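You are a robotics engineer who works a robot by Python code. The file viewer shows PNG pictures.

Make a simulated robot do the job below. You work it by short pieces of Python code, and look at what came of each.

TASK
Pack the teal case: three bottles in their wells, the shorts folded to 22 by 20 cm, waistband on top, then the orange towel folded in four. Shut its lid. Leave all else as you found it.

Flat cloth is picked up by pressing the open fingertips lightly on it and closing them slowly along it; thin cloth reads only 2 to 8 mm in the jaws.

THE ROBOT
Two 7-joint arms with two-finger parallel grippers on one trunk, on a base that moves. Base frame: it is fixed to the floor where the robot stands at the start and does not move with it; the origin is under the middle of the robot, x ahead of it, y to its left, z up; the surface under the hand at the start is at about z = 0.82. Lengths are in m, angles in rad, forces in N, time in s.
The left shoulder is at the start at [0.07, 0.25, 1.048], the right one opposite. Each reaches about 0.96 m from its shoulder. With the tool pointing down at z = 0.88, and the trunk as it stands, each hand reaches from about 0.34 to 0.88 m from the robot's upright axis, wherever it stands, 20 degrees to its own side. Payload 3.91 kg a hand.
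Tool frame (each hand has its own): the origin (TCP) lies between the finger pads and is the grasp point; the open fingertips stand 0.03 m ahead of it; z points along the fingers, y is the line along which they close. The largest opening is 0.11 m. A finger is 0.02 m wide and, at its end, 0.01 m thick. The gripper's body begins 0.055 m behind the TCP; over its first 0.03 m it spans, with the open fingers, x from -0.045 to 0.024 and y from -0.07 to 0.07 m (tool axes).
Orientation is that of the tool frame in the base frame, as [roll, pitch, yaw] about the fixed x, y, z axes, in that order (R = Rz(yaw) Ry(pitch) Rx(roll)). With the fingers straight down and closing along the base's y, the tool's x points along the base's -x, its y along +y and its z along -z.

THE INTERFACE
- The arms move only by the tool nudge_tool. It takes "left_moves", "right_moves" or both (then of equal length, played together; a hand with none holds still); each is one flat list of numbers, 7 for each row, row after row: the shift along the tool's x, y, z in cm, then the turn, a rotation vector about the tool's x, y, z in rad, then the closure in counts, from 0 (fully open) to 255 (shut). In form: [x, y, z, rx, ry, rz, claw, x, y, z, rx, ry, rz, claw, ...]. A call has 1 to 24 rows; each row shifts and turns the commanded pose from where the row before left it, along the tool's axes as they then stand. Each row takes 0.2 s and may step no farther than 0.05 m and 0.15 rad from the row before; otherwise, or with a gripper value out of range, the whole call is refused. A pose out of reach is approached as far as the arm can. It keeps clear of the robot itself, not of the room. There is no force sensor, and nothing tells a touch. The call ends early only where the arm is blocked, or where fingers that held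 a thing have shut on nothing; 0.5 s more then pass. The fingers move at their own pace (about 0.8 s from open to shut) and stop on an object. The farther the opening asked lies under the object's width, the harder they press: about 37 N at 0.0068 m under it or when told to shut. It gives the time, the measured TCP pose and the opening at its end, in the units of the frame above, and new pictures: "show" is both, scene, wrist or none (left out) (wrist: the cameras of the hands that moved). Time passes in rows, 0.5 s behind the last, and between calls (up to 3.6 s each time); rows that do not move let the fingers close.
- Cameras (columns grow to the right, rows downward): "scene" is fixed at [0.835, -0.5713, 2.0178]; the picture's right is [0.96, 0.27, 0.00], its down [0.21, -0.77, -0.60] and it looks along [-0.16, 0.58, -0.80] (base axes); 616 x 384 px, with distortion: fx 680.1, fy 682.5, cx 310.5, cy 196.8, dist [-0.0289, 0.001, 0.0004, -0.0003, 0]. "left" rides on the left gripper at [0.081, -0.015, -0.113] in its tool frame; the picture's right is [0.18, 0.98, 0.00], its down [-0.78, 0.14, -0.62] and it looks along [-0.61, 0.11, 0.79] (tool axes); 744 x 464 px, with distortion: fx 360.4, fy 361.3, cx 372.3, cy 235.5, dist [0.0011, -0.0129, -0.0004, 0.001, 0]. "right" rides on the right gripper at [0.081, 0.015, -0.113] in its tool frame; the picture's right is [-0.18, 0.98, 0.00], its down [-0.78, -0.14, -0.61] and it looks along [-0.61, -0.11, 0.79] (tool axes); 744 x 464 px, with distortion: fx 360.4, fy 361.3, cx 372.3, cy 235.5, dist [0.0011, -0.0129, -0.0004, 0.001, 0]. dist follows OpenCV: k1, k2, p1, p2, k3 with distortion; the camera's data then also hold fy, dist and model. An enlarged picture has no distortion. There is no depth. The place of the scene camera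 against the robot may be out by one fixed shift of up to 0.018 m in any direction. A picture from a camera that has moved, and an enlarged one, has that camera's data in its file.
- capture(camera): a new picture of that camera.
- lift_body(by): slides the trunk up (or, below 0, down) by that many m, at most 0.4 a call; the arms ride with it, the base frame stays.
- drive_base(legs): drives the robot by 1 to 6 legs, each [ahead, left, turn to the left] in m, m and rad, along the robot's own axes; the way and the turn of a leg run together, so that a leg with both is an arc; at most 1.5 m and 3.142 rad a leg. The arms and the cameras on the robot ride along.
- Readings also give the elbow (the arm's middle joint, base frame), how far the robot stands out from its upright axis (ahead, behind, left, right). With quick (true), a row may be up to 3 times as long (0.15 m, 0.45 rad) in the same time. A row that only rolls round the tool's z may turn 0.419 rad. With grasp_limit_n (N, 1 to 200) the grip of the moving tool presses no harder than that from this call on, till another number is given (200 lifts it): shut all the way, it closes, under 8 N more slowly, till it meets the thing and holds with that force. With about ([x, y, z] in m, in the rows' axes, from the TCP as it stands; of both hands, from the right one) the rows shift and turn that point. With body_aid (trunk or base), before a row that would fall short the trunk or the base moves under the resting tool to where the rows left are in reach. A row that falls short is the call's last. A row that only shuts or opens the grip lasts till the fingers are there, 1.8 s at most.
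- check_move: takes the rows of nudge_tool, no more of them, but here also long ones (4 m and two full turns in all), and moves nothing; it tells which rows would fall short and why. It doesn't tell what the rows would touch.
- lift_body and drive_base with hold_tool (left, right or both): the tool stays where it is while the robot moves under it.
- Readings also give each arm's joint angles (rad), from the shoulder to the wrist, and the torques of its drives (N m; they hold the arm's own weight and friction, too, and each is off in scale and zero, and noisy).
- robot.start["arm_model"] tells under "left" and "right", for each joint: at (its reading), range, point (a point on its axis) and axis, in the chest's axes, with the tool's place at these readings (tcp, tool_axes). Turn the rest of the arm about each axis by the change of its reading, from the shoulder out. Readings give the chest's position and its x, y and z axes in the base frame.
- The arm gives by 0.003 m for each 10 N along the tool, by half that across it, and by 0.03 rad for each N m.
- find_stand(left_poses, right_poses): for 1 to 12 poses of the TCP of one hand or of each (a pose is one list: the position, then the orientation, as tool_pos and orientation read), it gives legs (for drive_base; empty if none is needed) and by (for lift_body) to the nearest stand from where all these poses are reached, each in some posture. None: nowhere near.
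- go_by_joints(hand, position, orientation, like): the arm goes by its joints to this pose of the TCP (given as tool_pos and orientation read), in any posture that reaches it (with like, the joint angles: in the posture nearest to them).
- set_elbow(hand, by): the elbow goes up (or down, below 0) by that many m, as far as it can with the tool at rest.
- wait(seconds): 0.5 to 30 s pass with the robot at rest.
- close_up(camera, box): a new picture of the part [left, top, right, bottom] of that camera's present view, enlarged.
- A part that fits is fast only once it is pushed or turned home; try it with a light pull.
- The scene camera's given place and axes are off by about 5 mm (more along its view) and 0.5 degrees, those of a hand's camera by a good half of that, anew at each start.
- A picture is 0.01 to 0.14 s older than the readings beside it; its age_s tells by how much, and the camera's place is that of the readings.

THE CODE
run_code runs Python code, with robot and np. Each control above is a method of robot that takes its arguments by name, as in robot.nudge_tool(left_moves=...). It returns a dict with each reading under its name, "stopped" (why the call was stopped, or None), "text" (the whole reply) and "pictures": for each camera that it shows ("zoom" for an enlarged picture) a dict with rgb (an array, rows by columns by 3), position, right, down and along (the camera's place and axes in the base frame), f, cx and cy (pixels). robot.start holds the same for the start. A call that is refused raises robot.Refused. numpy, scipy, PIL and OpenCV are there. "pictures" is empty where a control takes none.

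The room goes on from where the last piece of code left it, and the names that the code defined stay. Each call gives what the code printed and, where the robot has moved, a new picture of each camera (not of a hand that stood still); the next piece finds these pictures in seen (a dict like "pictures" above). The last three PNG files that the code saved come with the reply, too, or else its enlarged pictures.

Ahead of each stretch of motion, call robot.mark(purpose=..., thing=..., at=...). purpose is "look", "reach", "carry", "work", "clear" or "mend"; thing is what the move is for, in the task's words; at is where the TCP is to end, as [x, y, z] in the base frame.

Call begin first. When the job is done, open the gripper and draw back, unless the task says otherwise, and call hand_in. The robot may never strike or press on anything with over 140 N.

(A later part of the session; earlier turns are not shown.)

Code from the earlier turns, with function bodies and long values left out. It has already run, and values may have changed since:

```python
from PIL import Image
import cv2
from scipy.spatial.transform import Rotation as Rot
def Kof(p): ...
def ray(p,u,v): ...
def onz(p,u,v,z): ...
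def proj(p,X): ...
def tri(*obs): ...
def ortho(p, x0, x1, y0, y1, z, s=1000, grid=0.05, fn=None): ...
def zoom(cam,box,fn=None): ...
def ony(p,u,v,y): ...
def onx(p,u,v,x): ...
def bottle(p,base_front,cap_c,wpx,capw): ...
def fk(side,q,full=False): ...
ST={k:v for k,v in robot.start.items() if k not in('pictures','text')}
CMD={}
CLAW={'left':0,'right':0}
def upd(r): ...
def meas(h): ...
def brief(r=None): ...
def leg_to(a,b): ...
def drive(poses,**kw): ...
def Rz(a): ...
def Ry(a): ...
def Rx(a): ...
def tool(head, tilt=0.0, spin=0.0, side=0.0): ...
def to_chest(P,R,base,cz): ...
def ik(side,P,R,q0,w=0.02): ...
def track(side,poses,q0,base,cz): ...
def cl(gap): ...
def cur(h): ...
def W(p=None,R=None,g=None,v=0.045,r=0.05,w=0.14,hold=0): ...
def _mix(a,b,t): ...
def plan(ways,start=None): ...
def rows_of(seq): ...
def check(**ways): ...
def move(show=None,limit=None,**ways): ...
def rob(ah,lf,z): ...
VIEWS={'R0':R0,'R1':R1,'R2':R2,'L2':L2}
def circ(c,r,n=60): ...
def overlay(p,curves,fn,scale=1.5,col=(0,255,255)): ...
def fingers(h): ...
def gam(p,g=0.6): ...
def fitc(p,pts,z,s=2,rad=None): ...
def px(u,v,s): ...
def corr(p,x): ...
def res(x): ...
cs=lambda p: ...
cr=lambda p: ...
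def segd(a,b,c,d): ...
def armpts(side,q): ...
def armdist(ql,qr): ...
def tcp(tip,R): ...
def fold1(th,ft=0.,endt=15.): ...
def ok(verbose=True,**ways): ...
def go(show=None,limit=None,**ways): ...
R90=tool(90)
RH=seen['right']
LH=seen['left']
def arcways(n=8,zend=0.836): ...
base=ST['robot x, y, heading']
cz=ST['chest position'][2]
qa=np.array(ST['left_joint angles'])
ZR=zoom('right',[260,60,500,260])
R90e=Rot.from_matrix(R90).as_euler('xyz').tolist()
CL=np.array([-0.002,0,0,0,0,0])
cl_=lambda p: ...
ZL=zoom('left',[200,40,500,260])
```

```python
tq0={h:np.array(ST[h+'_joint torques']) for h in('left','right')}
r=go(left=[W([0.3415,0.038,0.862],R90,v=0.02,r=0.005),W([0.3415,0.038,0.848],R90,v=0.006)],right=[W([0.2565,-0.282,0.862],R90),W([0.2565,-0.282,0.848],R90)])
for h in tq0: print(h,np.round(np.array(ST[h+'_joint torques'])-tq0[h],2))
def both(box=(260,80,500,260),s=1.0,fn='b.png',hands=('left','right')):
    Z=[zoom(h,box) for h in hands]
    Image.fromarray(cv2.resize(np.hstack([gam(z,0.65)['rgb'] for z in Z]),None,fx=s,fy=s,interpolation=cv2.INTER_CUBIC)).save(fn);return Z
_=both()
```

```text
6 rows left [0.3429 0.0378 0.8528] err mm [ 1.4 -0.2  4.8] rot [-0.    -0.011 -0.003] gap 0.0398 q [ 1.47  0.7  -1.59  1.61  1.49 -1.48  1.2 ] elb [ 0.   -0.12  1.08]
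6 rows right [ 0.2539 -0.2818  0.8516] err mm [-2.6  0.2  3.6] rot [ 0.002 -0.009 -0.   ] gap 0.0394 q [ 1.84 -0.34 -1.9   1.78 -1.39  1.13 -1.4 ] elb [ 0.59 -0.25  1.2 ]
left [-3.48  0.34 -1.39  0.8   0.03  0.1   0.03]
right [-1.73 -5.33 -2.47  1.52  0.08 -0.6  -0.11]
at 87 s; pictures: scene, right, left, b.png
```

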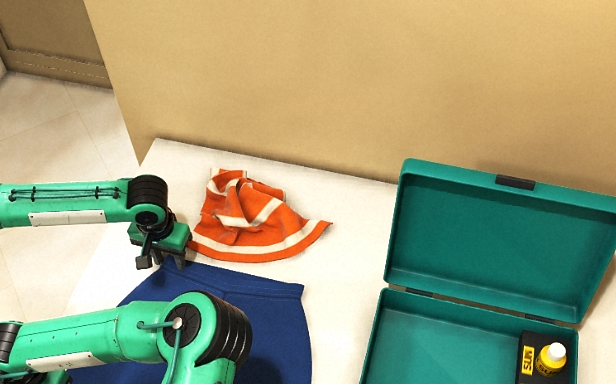

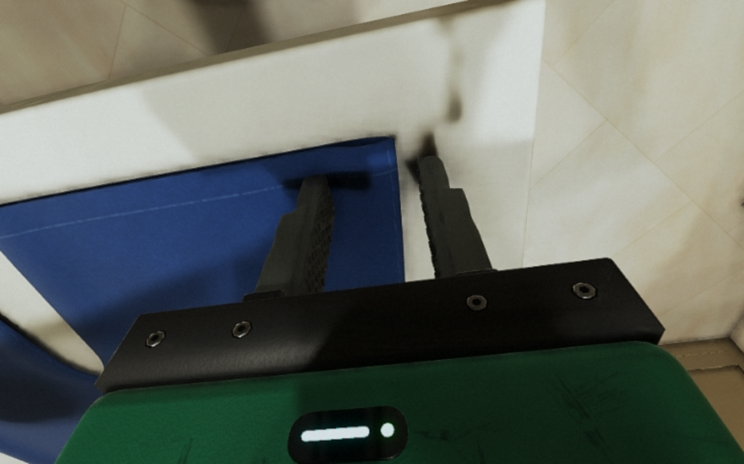

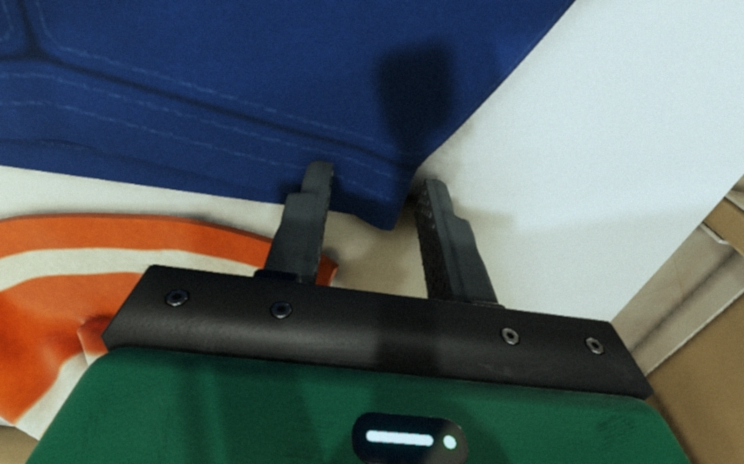

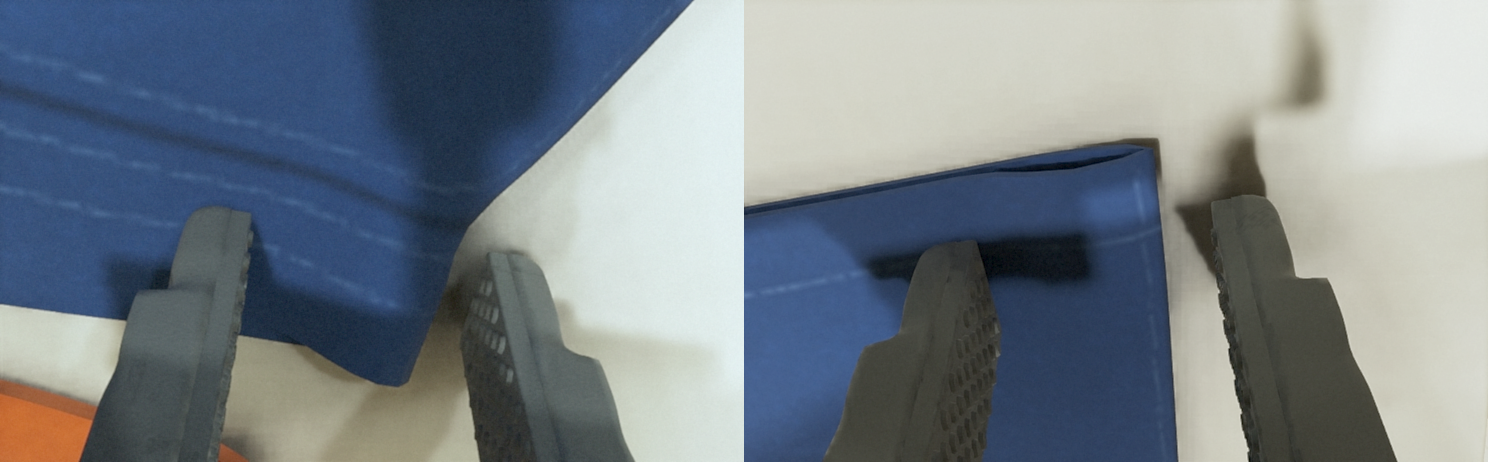

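```python
robot.mark(purpose='work',thing='shorts',at=[0.686,-0.282,0.865])
pl=CMD['left'][0];pr=CMD['right'][0]
r=move(limit=200,left=[W(pl+[0.015,0,0.0005],R90,g=0.0,v=0.0022,r=0),W(hold=2)],right=[W(pr+[0.015,0,0.0005],R90,g=0.0),W()])
_=both()
```

```text
10 rows left [0.3571 0.0378 0.8532] err mm [ 0.6 -0.2  4.7] rot [-0.001 -0.002 -0.004] gap 0.0066 q [ 1.48  0.67 -1.59  1.58  1.49 -1.49  1.21] elb [ 0.02 -0.11  1.08]
10 rows right [ 0.2683 -0.2822  0.8517] err mm [-3.2 -0.2  3.2] rot [-0.001  0.001 -0.   ] gap 0.0034 q [ 1.84 -0.3  -1.9   1.82 -1.4   1.12 -1.4 ] elb [ 0.6  -0.25  1.2 ]
at 89 s; pictures: scene, right, left, b.png
```

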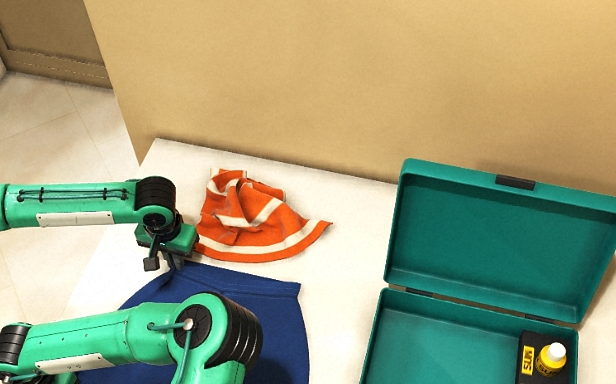

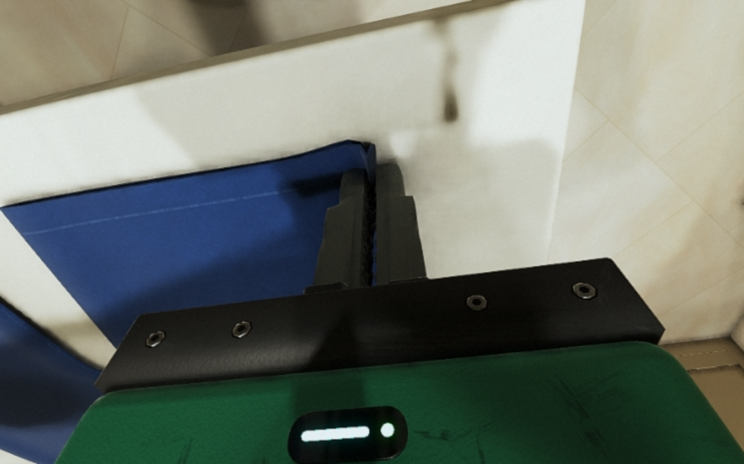

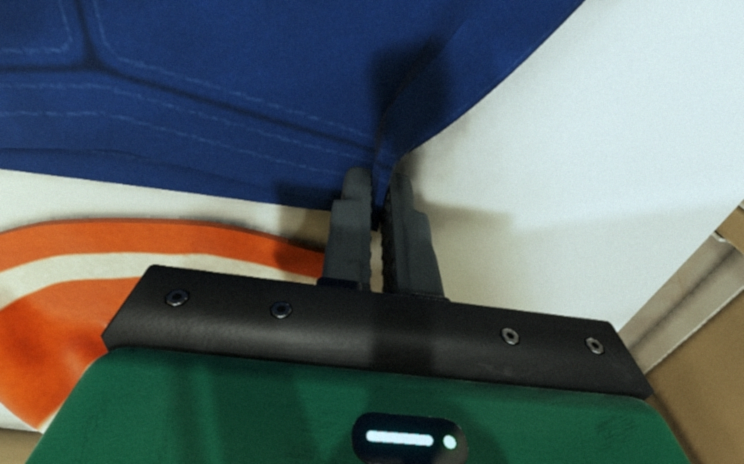

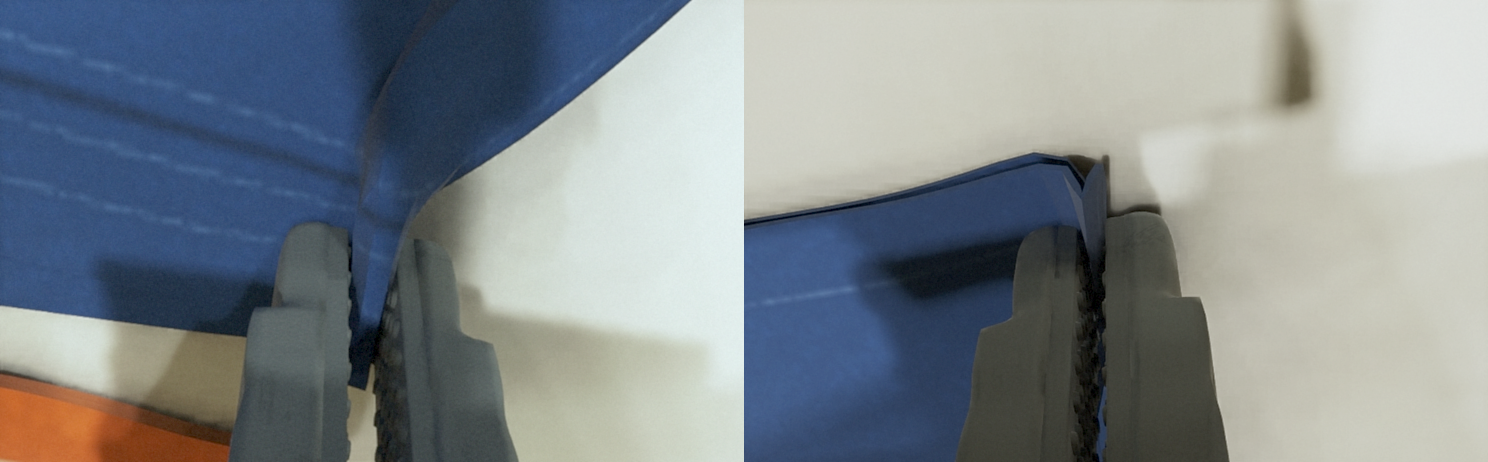

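```python
print('inner hem',onz(cr(seen['right']),1,207,0.826),'seam',onz(cl_(seen['left']),92,66,0.824),'waistR',onz(cs(seen['scene']),300.5,284,0.83))
def arc(p0,xc,R0_,n=12,k=0.8,zend=0.84,endt=12.):
    tip0=p0+0.03*R0_[:,2];rad=xc-tip0[0];o=[]
    for th in np.linspace(0,np.pi,n+1)[1:]:
        R=Ry(np.radians(endt)*th/np.pi)@R0_
        o.append(W(tcp([xc-rad*np.cos(th),tip0[1],0.823+(zend-0.823)*th/np.pi+k*rad*np.sin(th)],R),R,v=0.03,r=0.2))
    return o
wl=arc(CMD['left'][0],0.4675,R90,k=0.82);wr=arc(CMD['right'][0],0.4725,R90,k=0.82)
print(wl[-1]['p'],wr[-1]['p'])
r=go(left=wl,right=wr)
```

```text
inner hem [ 0.43870453 -0.30292497  0.826     ] seam [0.46895416 0.00594957 0.824     ] waistR [0.61715855 0.06017298 0.83      ]
[0.58473735 0.038      0.86934443] [ 0.67973735 -0.282       0.86934443]
21 rows left [0.5862 0.0373 0.8721] err mm [ 1.5 -0.7  2.8] rot [ 0.003 -0.006 -0.003] gap 0.0041 q [ 1.54 -0.   -1.65  0.92  1.52 -1.67  1.21] elb [ 0.28 -0.11  1.09]
21 rows right [ 0.6793 -0.2825  0.8696] err mm [-0.4 -0.5  0.3] rot [ 0.004 -0.002 -0.   ] gap 0.0029 q [ 1.72  0.99 -1.91  2.26 -1.52  1.18 -2.21] elb [ 1.   -0.51  1.14]
at 94 s; pictures: scene, right, left
```

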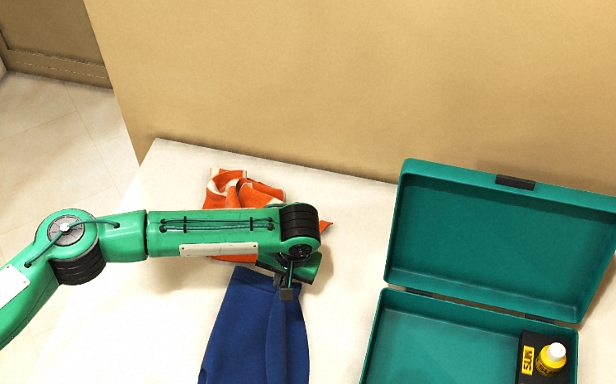

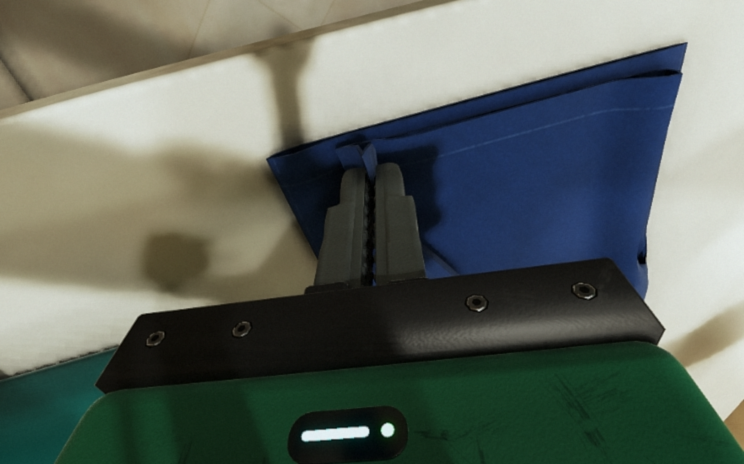

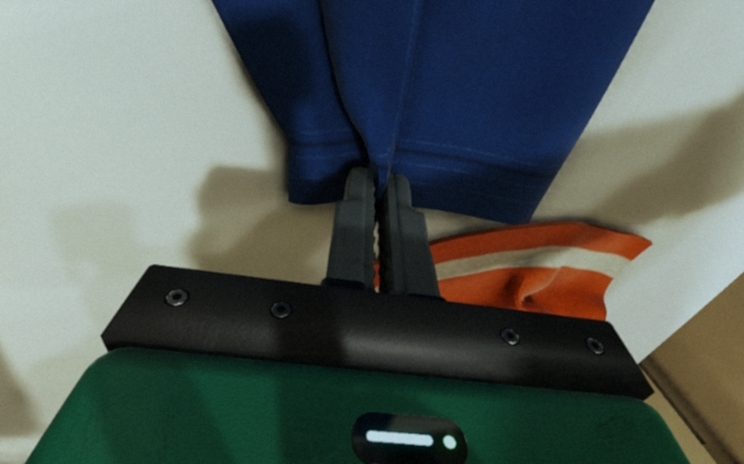

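```python
ZS=zoom('scene',[170,240,340,384]);overlay(gam(ZS,0.6),[],'ov.png',2)
Zr=zoom('right',[230,20,744,330]);Zl=zoom('left',[190,0,680,290])
a=ortho(gam(cr(Zr)),0.44,0.76,-0.35,-0.13,0.828,s=4000,grid=0.02,fn='o1.png')
b=ortho(gam(cl_(Zl)),0.42,0.72,-0.08,0.12,0.83,s=4000,grid=0.02,fn='o2.png')
```

```text
at 94 s; pictures: ov.png, o1.png, o2.png
```

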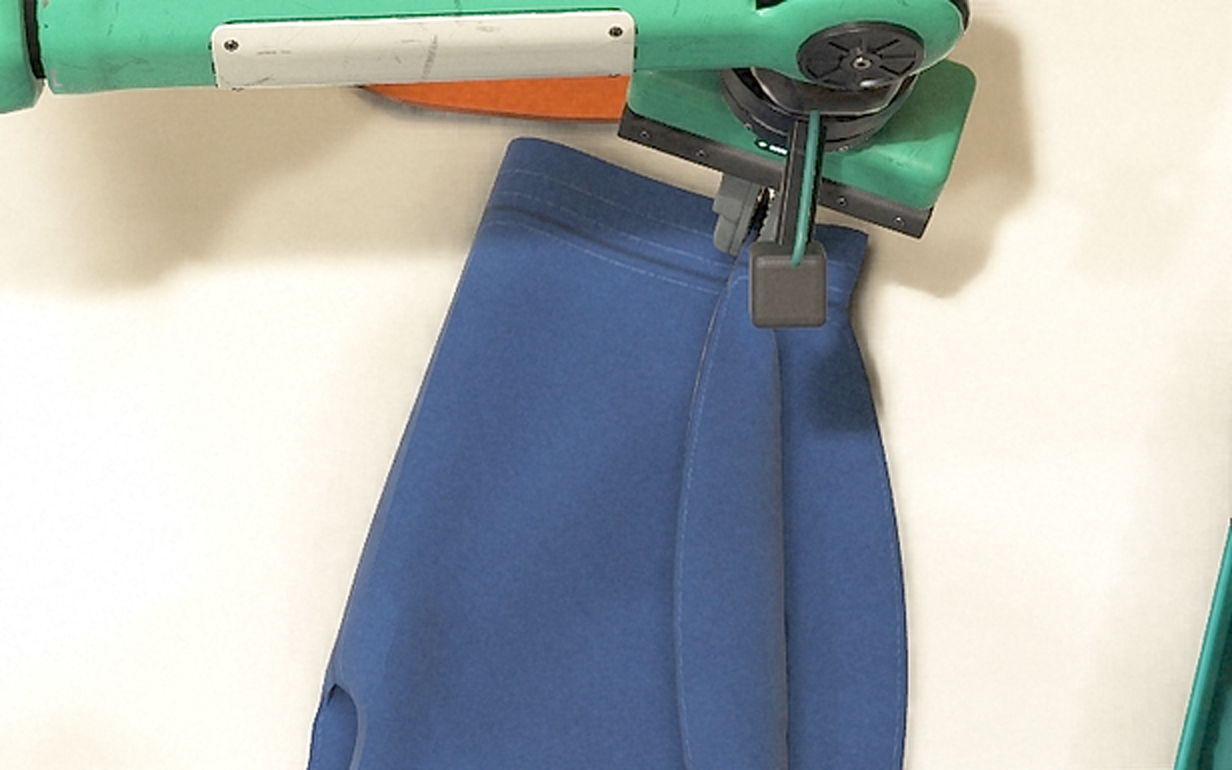

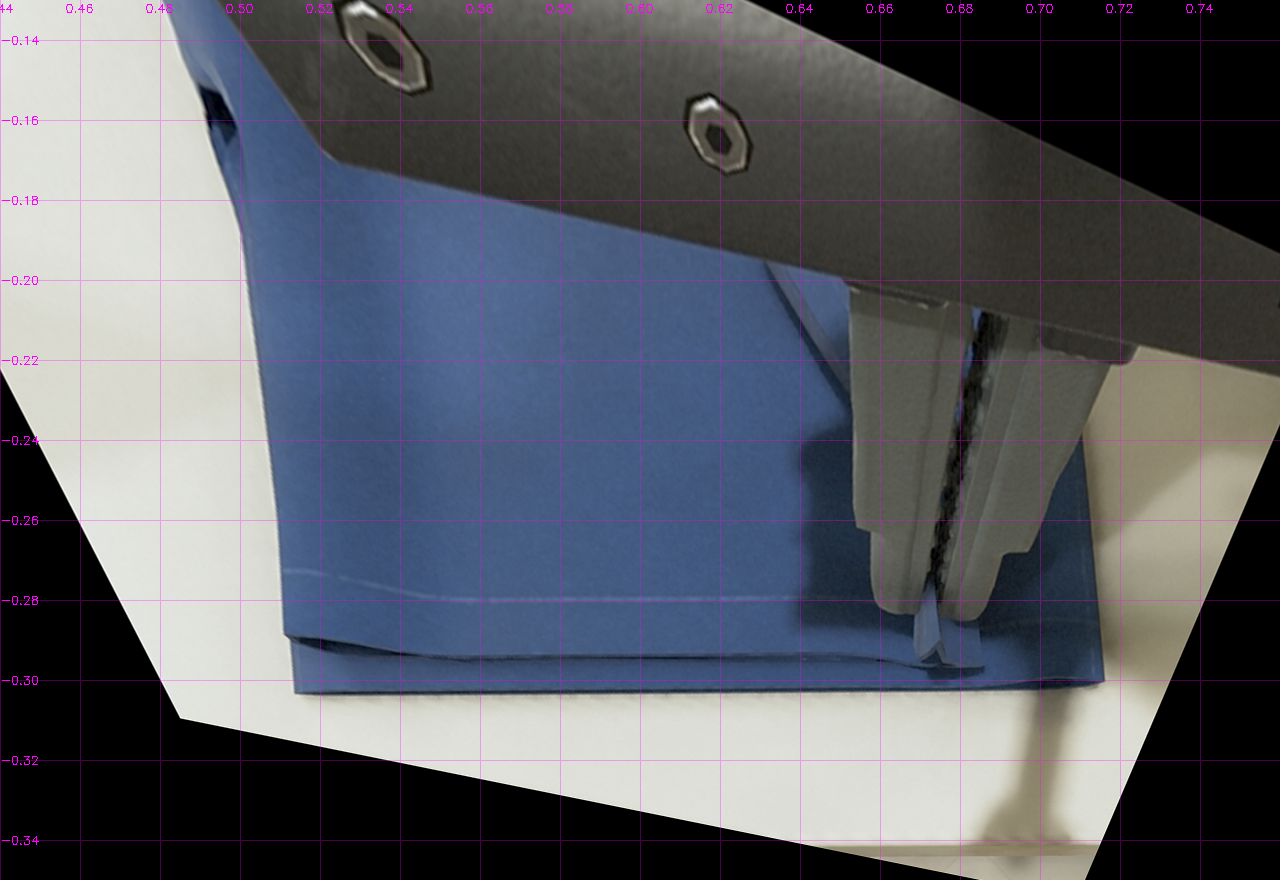

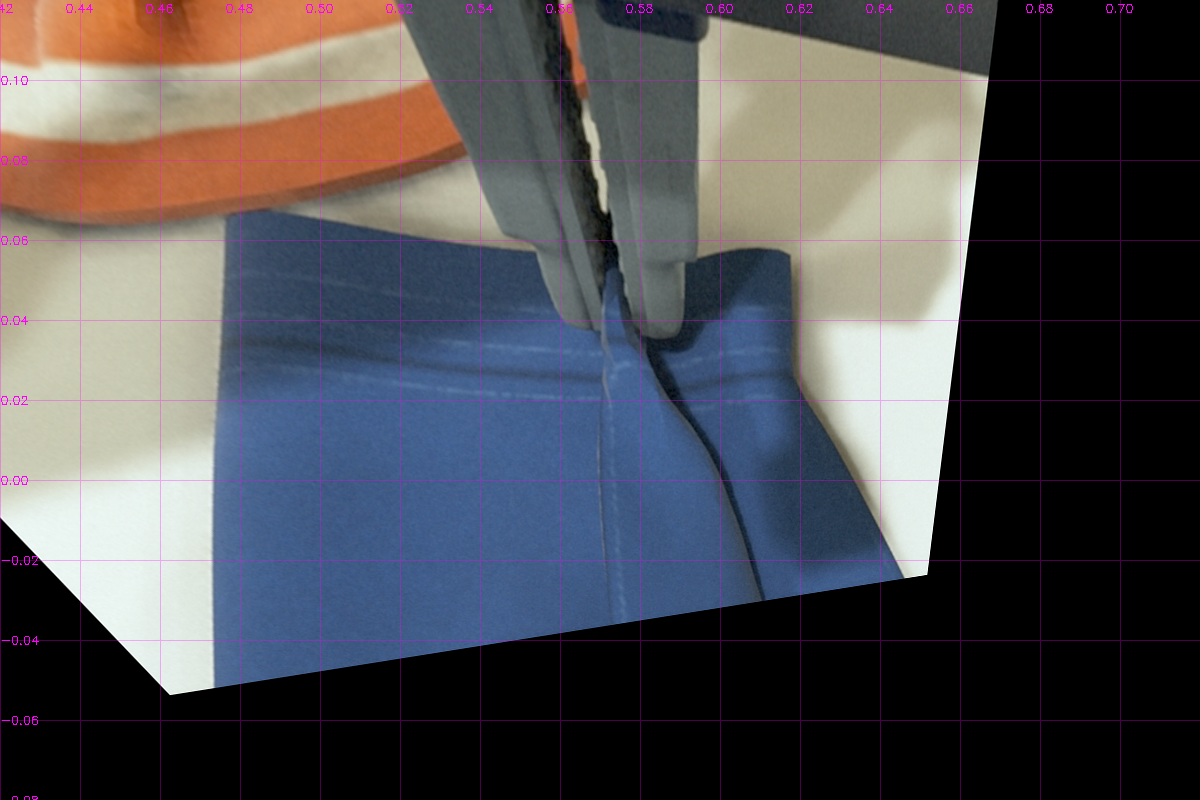

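```python
pl,Rl=CMD['left'];pr,Rr=CMD['right']
robot.mark(purpose='clear',thing='shorts',at=[0.72,-0.28,0.93])
wl=[W(pl+[0.012,0,0.0],Rl,g=0.022,v=0.005,r=0.004),W(pl+[0.042,0,-0.001],Rl,v=0.015,r=0.01),W(pl+[0.03,-0.01,0.08],R90,v=0.035)]
wr=[W(pr+[0.012,0,0.0],Rr,g=0.022),W(pr+[0.042,0,-0.001],Rr),W(pr+[0.02,0.0,0.08],R90)]
r=go(left=wl,right=wr)
ZS=zoom('scene',[170,240,340,384]);overlay(gam(ZS,0.6),[],'ov.png',2)
```

```text
8 rows left [0.6155 0.0275 0.9515] err mm [ 0.8 -0.5  2.2] rot [-0.002 -0.002 -0.   ] gap 0.0212 q [ 1.61  0.04 -1.53  1.    1.58 -1.62  1.26] elb [ 0.27 -0.11  1.12]
8 rows right [ 0.6984 -0.2825  0.9486] err mm [-1.3 -0.5 -0.7] rot [-0.002 -0.001 -0.   ] gap 0.0214 q [ 1.91  0.95 -1.85  2.28 -1.43  1.44 -2.14] elb [ 0.99 -0.5   1.19]
at 97 s; pictures: scene, right, left, ov.png
```

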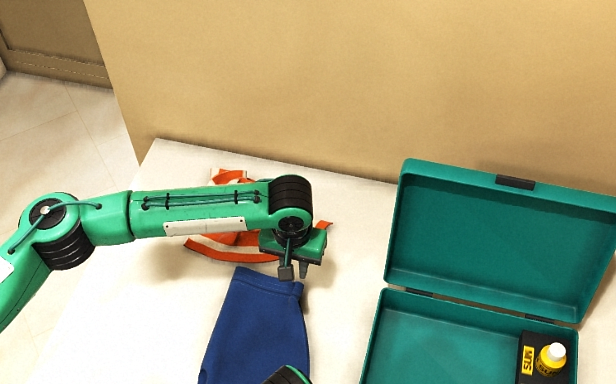

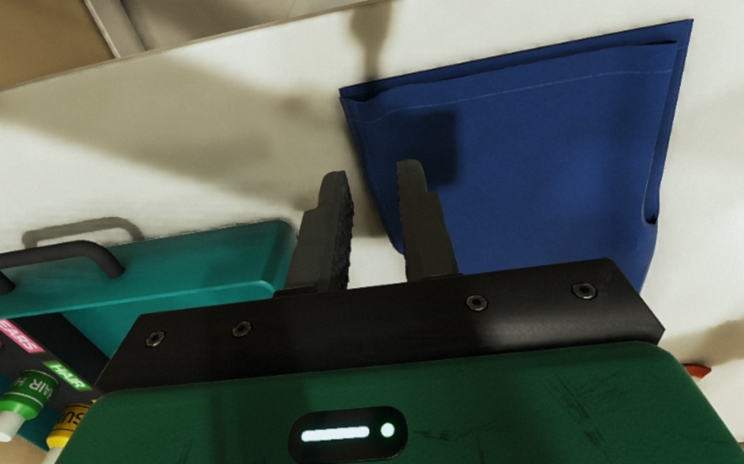

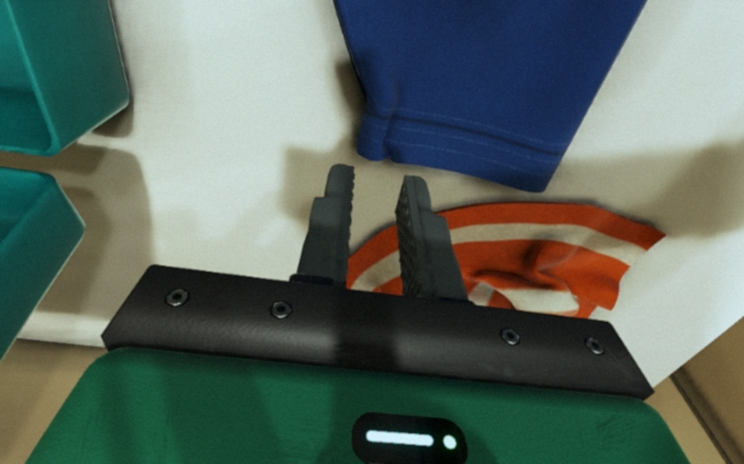

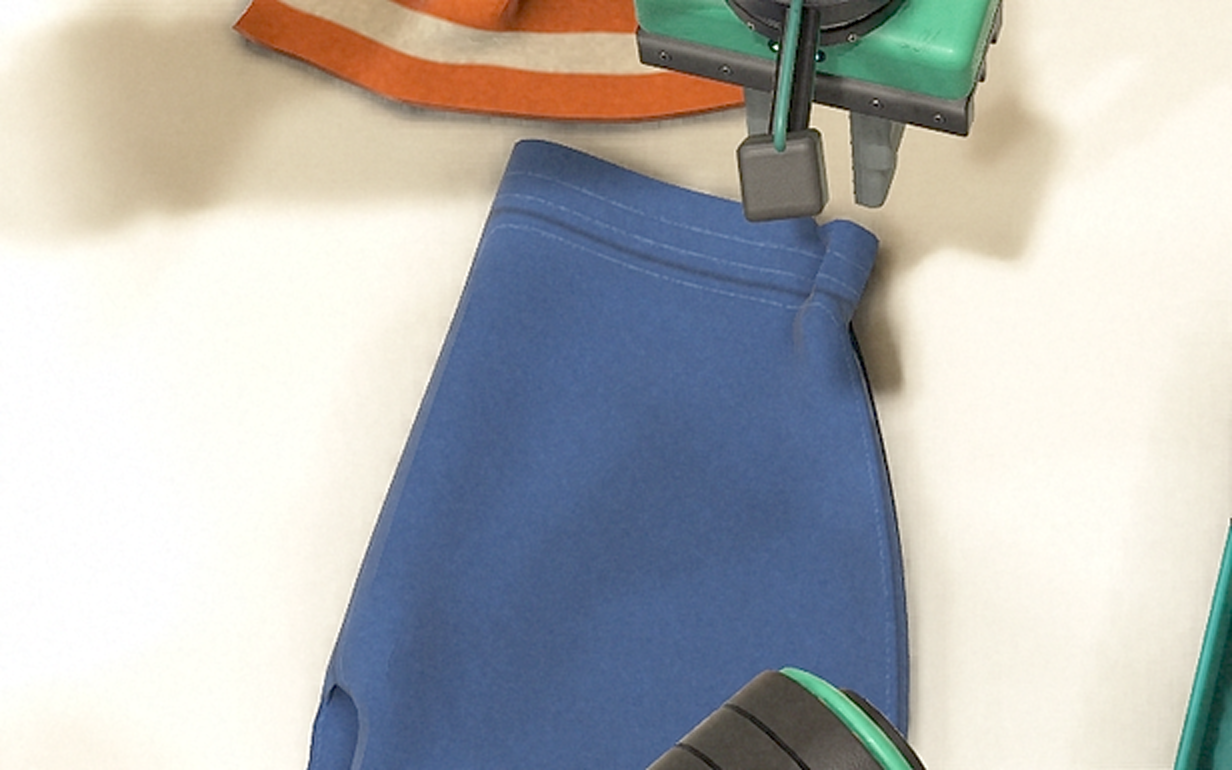

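```python
Zr=zoom('right',[300,0,744,300]);Zl=zoom('left',[300,0,680,230])
a=ortho(gam(cr(Zr)),0.42,0.76,-0.35,0.11,0.826,s=2000,grid=0.02)
b=ortho(gam(cs(ZS)),0.42,0.76,-0.35,0.11,0.828,s=2000,grid=0.02)
Image.fromarray(np.hstack([a,b])).save('o1.png')
overlay(gam(Zl),[],'ov.png',1.5)
overlay(gam(Zr),[],'ov2.png',1.8)
```

```text
at 97 s; pictures: o1.png, ov.png, ov2.png
```

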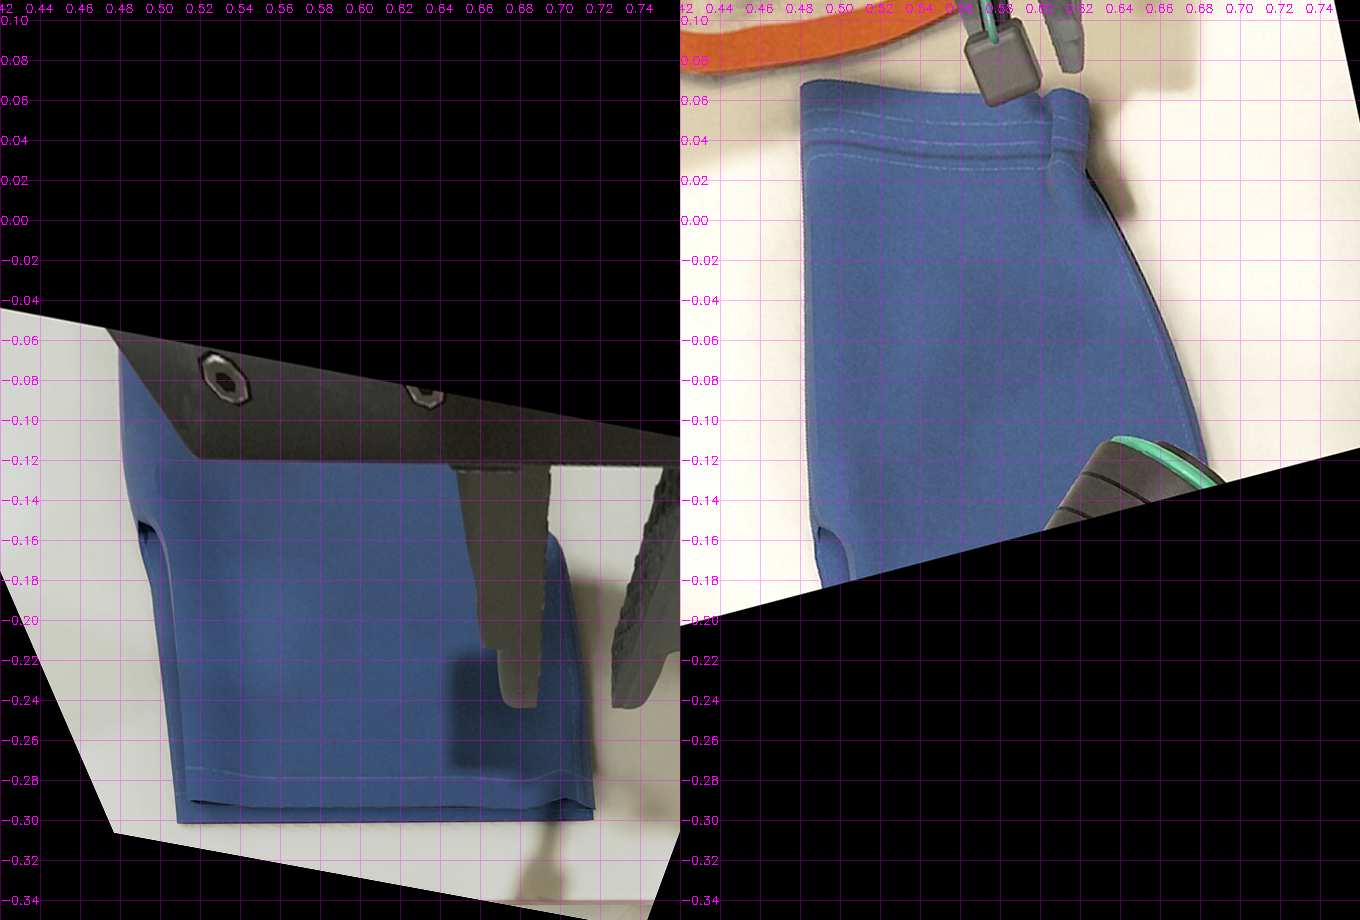

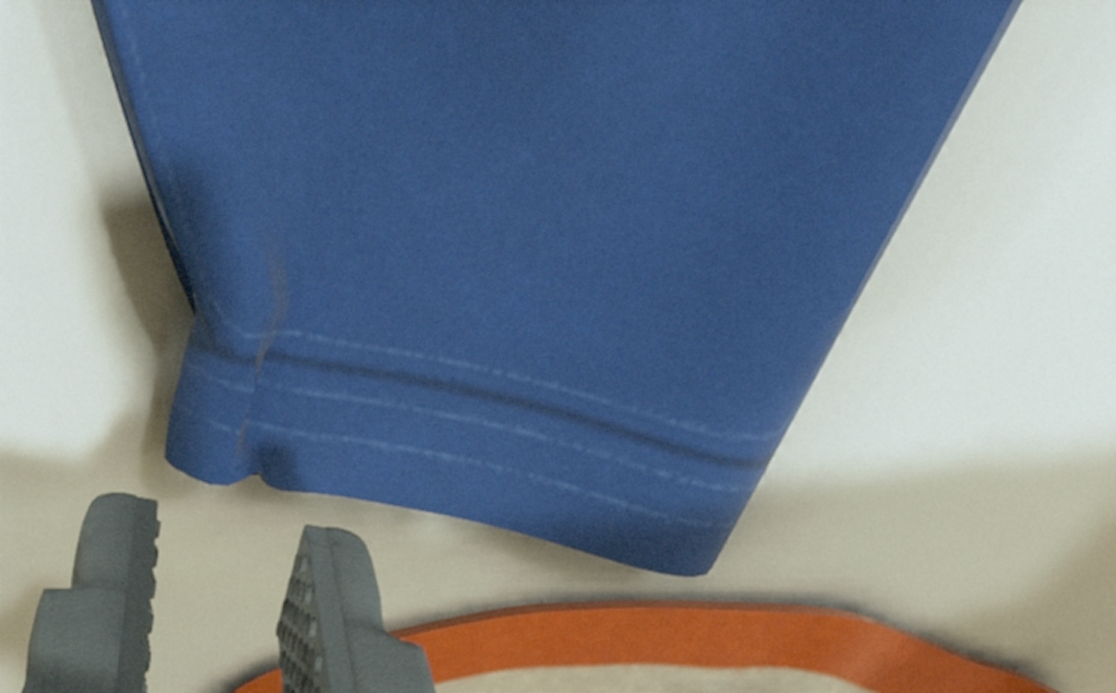

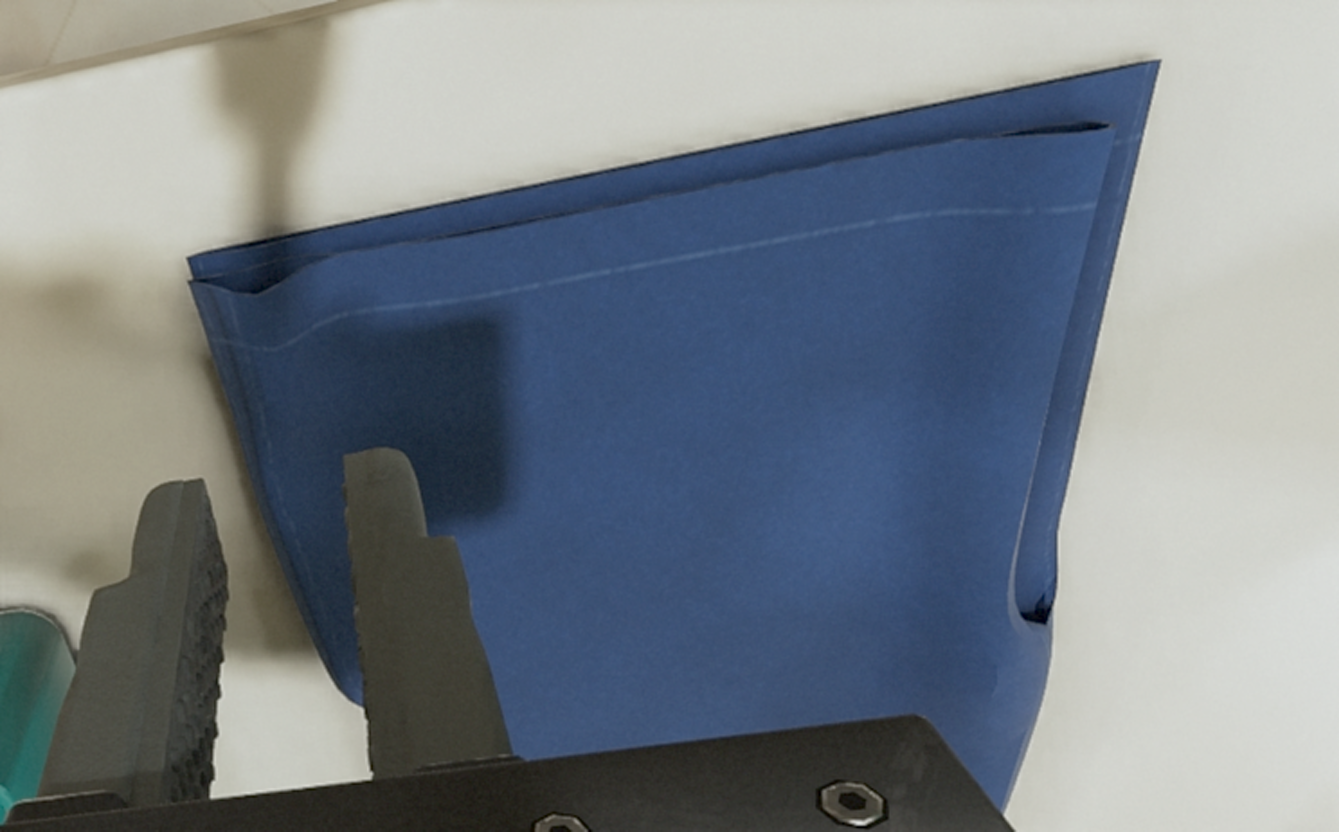

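```python
OL=np.array([(0.480,0.060),(0.624,0.058),(0.623,0.026),(0.648,-0.02),(0.668,-0.07),(0.68,-0.11),(0.686,-0.15),(0.702,-0.175),(0.717,-0.30),(0.508,-0.301),(0.496,-0.18),(0.485,-0.15),(0.481,-0.1)])
D=np.vstack([np.linspace(a,b,30) for a,b in zip(OL,np.roll(OL,-1,0))])
for al in (0,2,3.5,5,7):
  for yf in (-0.10,-0.108,-0.115):
    n=np.array([-np.sin(np.radians(al)),np.cos(np.radians(al))]);c=np.array([0.58,yf]);s=(D-c)@n
    F=D-np.outer(np.where(s>0,2*s,np.minimum(0,0*s)),n)
    ext=np.ptp(F,axis=0);rc=cv2.minAreaRect((F*1000).astype(np.float32))
    o=[]
    for t in (4,7):
        G_=F@Rz(np.radians(t))[:2,:2];o.append(np.round(np.ptp(G_,axis=0)*100,1))
    print(al,yf,'axis',np.round(ext*100,1),'minrect',np.round(np.array(rc[1])/10,1),round(rc[2],1),'rot4/7',o)
ql0=np.array(ST['left_joint angles']);qr0=np.array(ST['right_joint angles'])
seq=[((0.495,-0.11,0.823),(0.665,-0.10,0.823)),((0.5,-0.11,1.15),(0.67,-0.10,1.15)),((0.82,0.0,1.15),(0.99,0.0,1.15)),((0.82,0.02,1.04),(0.99,0.02,1.04)),((0.82,-0.165,0.845),(0.99,-0.165,0.845))]
for bx,by,bh,cz in [(0.55,-0.62,62,1.2),(0.58,-0.62,65,1.2),(0.58,-0.62,65,1.3),(0.62,-0.62,70,1.25),(0.66,-0.60,75,1.25),(0.70,-0.60,85,1.25),(0.58,-0.58,65,1.25)]:
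    base=(bx,by,np.radians(bh));ql,qr=ql0.copy(),qr0.copy();o=[]
    for a,b in seq:
        Rl=Ry(np.radians(-0))@tool(0);Rr=Ry(np.radians(0))@tool(0)
        ql,e1,m1,el=ik('left',*to_chest(tcp(a,Rl),Rl,base,cz),ql);qr,e2,m2,er=ik('right',*to_chest(tcp(b,Rr),Rr,base,cz),qr)
        o.append((m1,m2,armdist(ql,qr),max(e1,e2),(Rz(base[2])@er)[0]+bx,qr[6]))
    print((bx,by,bh,cz));print(np.round(np.array(o).T,2))
```

```text
0 -0.1 axis [23.7 20.1] minrect [23.7 20.1] 0.3 rot4/7 [array([23.4, 21.6]), array([23.1, 22.7])]
0 -0.108 axis [23.7 19.2] minrect [23.7 19.2] -0.0 rot4/7 [array([23.5, 20.7]), array([23.3, 21.9])]
0 -0.115 axis [23.7 18.5] minrect [23.7 18.5] -0.0 rot4/7 [array([23.6, 20. ]), array([23.4, 21.2])]
2 -0.1 axis [23.6 20.4] minrect [22.9 20.4] 1.9 rot4/7 [array([22.3, 21.3]), array([22. , 22.4])]
2 -0.108 axis [23.5 19.6] minrect [22.8 19.7] 2.2 rot4/7 [array([22.3, 20.4]), array([22.2, 21.5])]
2 -0.115 axis [23.5 18.9] minrect [22.8 19. ] 2.1 rot4/7 [array([22.4, 19.7]), array([22.3, 20.8])]
3.5 -0.1 axis [23.5 20.6] minrect [22.3 20.7] 3.6 rot4/7 [array([22.2, 20.9]), array([21.2, 22. ])]
3.5 -0.108 axis [23.5 19.9] minrect [22.3 20. ] 3.5 rot4/7 [array([22.2, 20.2]), array([21.3, 21.3])]
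3.5 -0.115 axis [23.4 19.2] minrect [22.3 19.3] 3.5 rot4/7 [array([22.2, 19.5]), array([21.4, 20.6])]
5 -0.1 axis [23.5 20.9] minrect [21.8 21.1] 4.9 rot4/7 [array([22.1, 21. ]), array([21.2, 21.9])]
5 -0.108 axis [23.5 20.1] minrect [21.8 20.3] 5.0 rot4/7 [array([22.1, 20.2]), array([21.2, 21. ])]
5 -0.115 axis [23.4 19.8] minrect [21.8 19.6] 5.0 rot4/7 [array([22.1, 19.5]), array([21.2, 20.3])]
7 -0.1 axis [23.5 21.2] minrect [21.3 21.5] 6.8 rot4/7 [array([22.1, 21.3]), array([21.2, 21.5])]
7 -0.108 axis [23.4 20.5] minrect [21.2 20.7] 7.2 rot4/7 [array([22.1, 20.6]), array([21.2, 20.7])]
7 -0.115 axis [23.4 20.6] minrect [21.2 20. ] 7.2 rot4/7 [array([22.1, 19.9]), array([21.2, 20. ])]
(0.55, -0.62, 62, 1.2)
[[ 0.33  0.27  0.36  0.46  0.63]
 [ 0.36  0.38  0.34  0.45  0.67]
 [ 0.17  0.17  0.17  0.17  0.17]
 [ 0.    0.    0.    0.    0.  ]
 [ 0.96  0.95  1.02  1.03  1.15]
 [-0.58 -0.69 -1.43 -1.42 -1.05]]
(0.58, -0.62, 65, 1.2)
[[ 0.33  0.27  0.37  0.47  0.63]
 [ 0.36  0.38  0.37  0.47  0.67]
 [ 0.17  0.17  0.17  0.17  0.17]
 [ 0.    0.    0.    0.    0.  ]
 [ 0.97  0.96  1.06  1.07  1.18]
 [-0.51 -0.62 -1.32 -1.31 -0.95]]
(0.58, -0.62, 65, 1.3)
[[ 0.49  0.26  0.46  0.54  0.64]
 [ 0.34  0.39  0.47  0.56  0.75]
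 [ 0.17  0.17  0.17  0.17  0.17]
 [ 0.    0.    0.    0.    0.  ]
 [ 0.95  0.98  1.08  1.07  1.17]
 [-0.58 -0.54 -1.26 -1.29 -0.99]]
(0.62, -0.62, 70, 1.25)
[[ 0.43  0.32  0.43  0.51  0.63]
 [ 0.37  0.41  0.44  0.53  0.7 ]
 [ 0.17  0.17  0.17  0.17  0.17]
 [ 0.    0.    0.    0.    0.  ]
 [ 0.98  0.99  1.12  1.12  1.22]
 [-0.44 -0.48 -1.15 -1.15 -0.83]]
(0.66, -0.6, 75, 1.25)
[[ 0.41  0.31  0.44  0.52  0.63]
 [ 0.41  0.44  0.46  0.55  0.6 ]
 [ 0.17  0.17  0.17  0.17  0.17]
 [ 0.    0.    0.    0.    0.  ]
 [ 1.    1.01  1.18  1.18  1.26]
 [-0.3  -0.34 -0.98 -0.98 -0.67]]
(0.7, -0.6, 85, 1.25)
[[ 0.52  0.39  0.44  0.5   0.53]
 [ 0.51  0.55  0.44  0.54  0.45]
 [ 0.17  0.17  0.17  0.17  0.17]
 [ 0.    0.    0.    0.    0.  ]
 [ 1.01  1.03  1.23  1.23  1.29]
 [-0.15 -0.2  -0.82 -0.82 -0.51]]
(0.58, -0.58, 65, 1.25)
[[ 0.3   0.19  0.44  0.53  0.63]
 [ 0.41  0.44  0.45  0.54  0.7 ]
 [ 0.17  0.17  0.17  0.17  0.17]
 [ 0.    0.    0.    0.    0.  ]
 [ 0.98  0.99  1.11  1.11  1.19]
 [-0.43 -0.49 -1.2  -1.2  -0.91]]
at 97 s; pictures: none, as the robot has not moved
```

```python
print('right wall',onz(cr(VIEWS['R11']),0,122,0.82),onz(cr(VIEWS['R11']),395,257,0.82))
def move(show=None,limit=None,quick=False,**ways):
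    P=plan(ways);n=len(next(iter(P.values())))-1
    k=int(np.ceil(n/24));cuts=np.round(np.linspace(0,n,k+1)).astype(int)
    for a,b in zip(cuts[:-1],cuts[1:]):
        kw={h+'_moves':rows_of(P[h][a:b+1]) for h in P}
        if show and b==n: kw['show']=show
        if limit: kw['grasp_limit_n']=limit
        if quick: kw['quick']=True
        r=upd(robot.nudge_tool(**kw))
        bad=r['stopped']
        for h in P:
            CMD[h]=P[h][b][:2];CLAW[h]=P[h][b][2]
            e=meas(h)[0]-CMD[h][0]
            if np.linalg.norm(e)>0.015: bad=bad or 'off'
        if bad:
            print('STOP at row',b,'of',n,bad);print(r['text'])
            CMD.clear()
            raise RuntimeError('stopped')
    for h in P:
        p,R=meas(h);print(n,'rows',h,np.round(p,4),'err mm',np.round((p-CMD[h][0])*1000,1),'rot',np.round(Rot.from_matrix(R@CMD[h][1].T).as_rotvec(),3),'gap',ST[h+'_finger_gap'],'q',np.round(ST[h+'_joint angles'],2),'elb',np.round(ST[h+'_elbow'],2))
    return r
def go(show=None,limit=None,quick=False,**ways):
    assert ok(False,**ways),'not in reach'
    return move(show=show,limit=limit,quick=quick,**ways)
RL=tool(4);RR=tool(184)
AL=np.array([0.494,-0.113,0.90]);AR=np.array([0.662,-0.0985,0.90])
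wl=[W([0.53,-0.05,0.955],tool(45),g=0.035,w=0.28,r=0.1),W([0.485,-0.105,0.95],tool(10),g=0.045,w=0.28,r=0.1),W(AL+[-0.005,0,0.03],RL,w=0.28,r=0.1),W(AL,RL,w=0.28,v=0.035)]
wr=[W([0.705,-0.26,0.955],tool(10),g=0.03),W([0.71,-0.22,0.955],tool(-70),g=0.04),W([0.685,-0.14,0.945],tool(-140),g=0.045),W(AR,RR)]
robot.mark(purpose='reach',thing='shorts',at=[0.662,-0.0985,0.853])
r=go(quick=True,left=wl,right=wr)
Zl=zoom('left',[150,0,600,280]);Zr=zoom('right',[150,0,600,280])
a=ortho(gam(cl_(Zl)),0.44,0.72,-0.22,0.0,0.828,s=2600,grid=0.02);b=ortho(gam(cr(Zr)),0.44,0.72,-0.22,0.0,0.828,s=2600,grid=0.02)
Image.fromarray(np.hstack([a,b])).save('o1.png')
```

```text
right wall [ 1.31744906 -0.29048923  0.82      ] [1.30502702 0.12421079 0.82      ]
18 rows left [ 0.4941 -0.1134  0.9025] err mm [ 0.1 -0.4  2.5] rot [0.    0.002 0.004] gap 0.0432 q [ 1.53  0.4  -1.56  1.81  1.53 -1.57  0.2 ] elb [ 0.12 -0.09  1.1 ]
18 rows right [ 0.6615 -0.0989  0.8995] err mm [-0.5 -0.4 -0.5] rot [ 0.002  0.003 -0.002] gap 0.0434 q [ 1.92  0.5  -2.1   1.72 -1.3   1.19  2.29] elb [ 0.89 -0.36  1.22]
at 102 s; pictures: scene, right, left, o1.png
```

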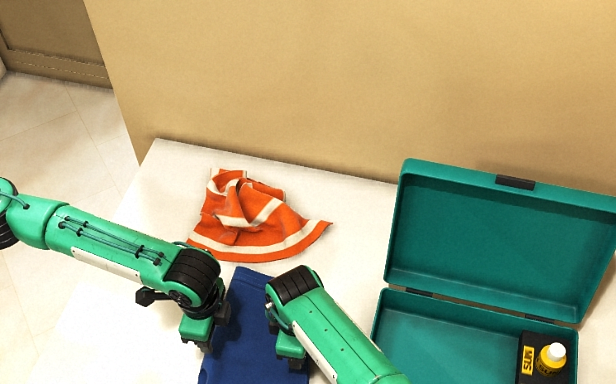

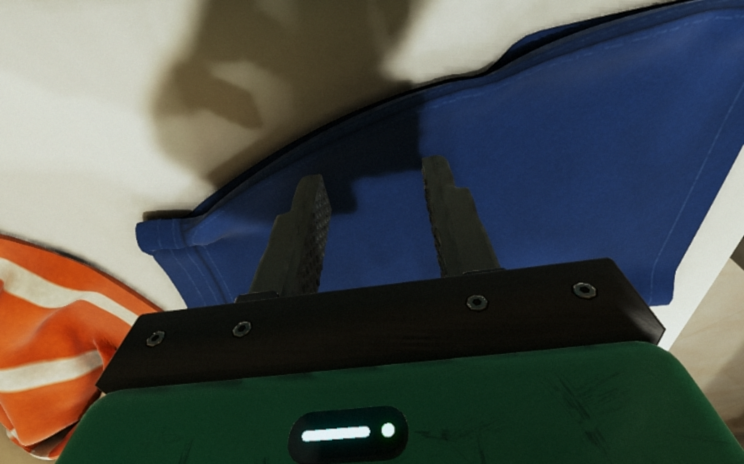

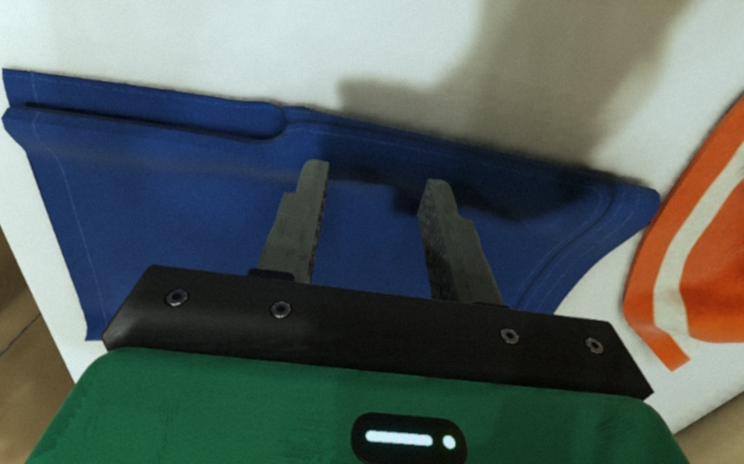

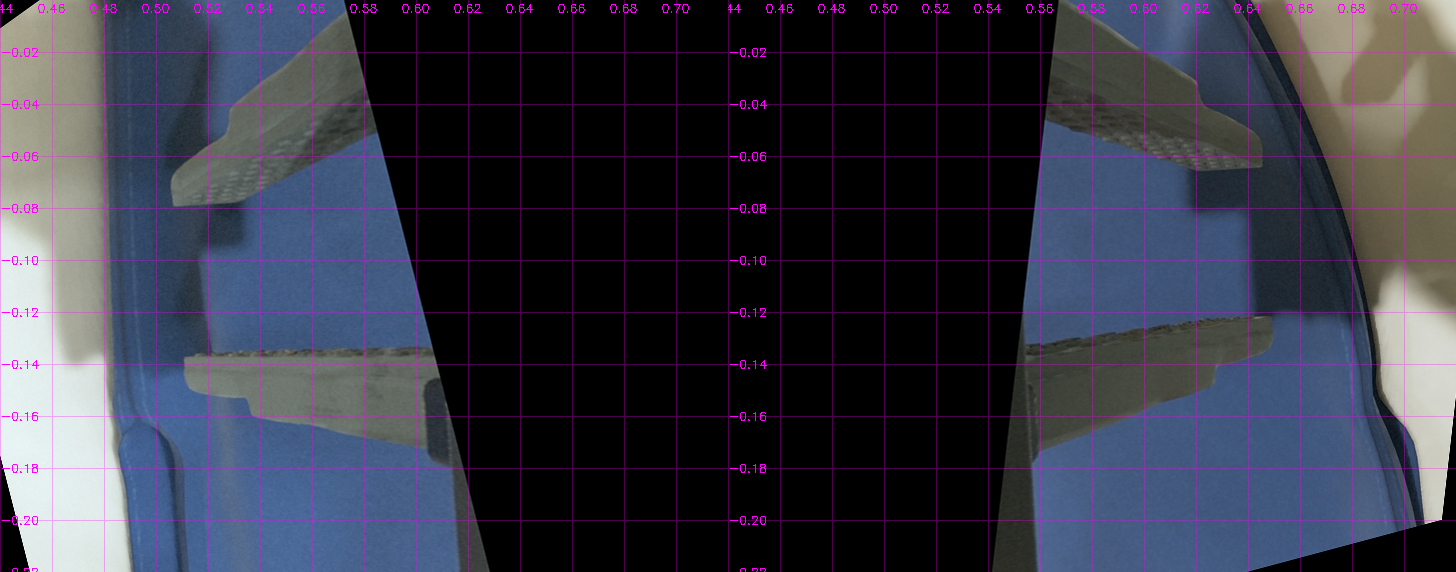

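```python
pL=cl_(seen['left']);pR=cr(seen['right'])
print('L hem',onz(pL,2,68,0.823),onz(pL,41,202,0.823),onz(pL,86,340,0.825),'waist',onz(pL,660,200,0.828))
print('R hem',onz(pR,676,270,0.823),onz(pR,743,147,0.823),'waist',onz(pR,165,270,0.828))
```

```text
L hem [ 0.5023312  -0.30690795  0.823     ] [ 0.58552526 -0.30999824  0.823     ] [ 0.73077955 -0.31246687  0.825     ] waist [0.48534914 0.06381782 0.828     ]
R hem [ 0.53653993 -0.30283779  0.823     ] [ 0.63254686 -0.30306117  0.823     ] waist [0.58372535 0.05955634 0.828     ]
at 102 s; pictures: none, as the robot has not moved
```

```python
pl=np.array([0.495,-0.115,0.849]);pr=np.array([0.663,-0.0985,0.8495])
r=go(left=[W(pl+[0,0,0.015],RL,v=0.02,r=0.005),W(pl,RL,v=0.006)],right=[W(pr+[0,0,0.015],RR),W(pr,RR)])
robot.mark(purpose='work',thing='shorts',at=pr.tolist())
r=move(left=[W(g=0.0,hold=10),W(hold=1)],right=[W(g=0.0),W()])
_=both(box=(230,60,530,260))
```

```text
6 rows left [ 0.4959 -0.1163  0.8555] err mm [ 0.9 -1.3  6.5] rot [-0.007  0.002  0.004] gap 0.0432 q [ 1.46  0.39 -1.6   1.79  1.46 -1.52  0.19] elb [ 0.13 -0.09  1.07]
6 rows right [ 0.6624 -0.0986  0.8533] err mm [-0.6 -0.1  3.8] rot [ 0.002  0.002 -0.002] gap 0.0434 q [ 1.85  0.48 -2.13  1.7  -1.36  1.13  2.3 ] elb [ 0.89 -0.35  1.2 ]
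11 rows left [ 0.4947 -0.1158  0.8547] err mm [-0.3 -0.8  5.7] rot [ 0.004 -0.005 -0.003] gap 0.0044 q [ 1.46  0.4  -1.6   1.8   1.45 -1.52  0.19] elb [ 0.12 -0.09  1.07]
11 rows right [ 0.6623 -0.0985  0.8537] err mm [-0.7  0.   4.2] rot [ 0.002  0.    -0.004] gap 0.0074 q [ 1.85  0.48 -2.13  1.7  -1.36  1.13  2.31] elb [ 0.89 -0.35  1.2 ]
at 111 s; pictures: scene, right, left, b.png
```

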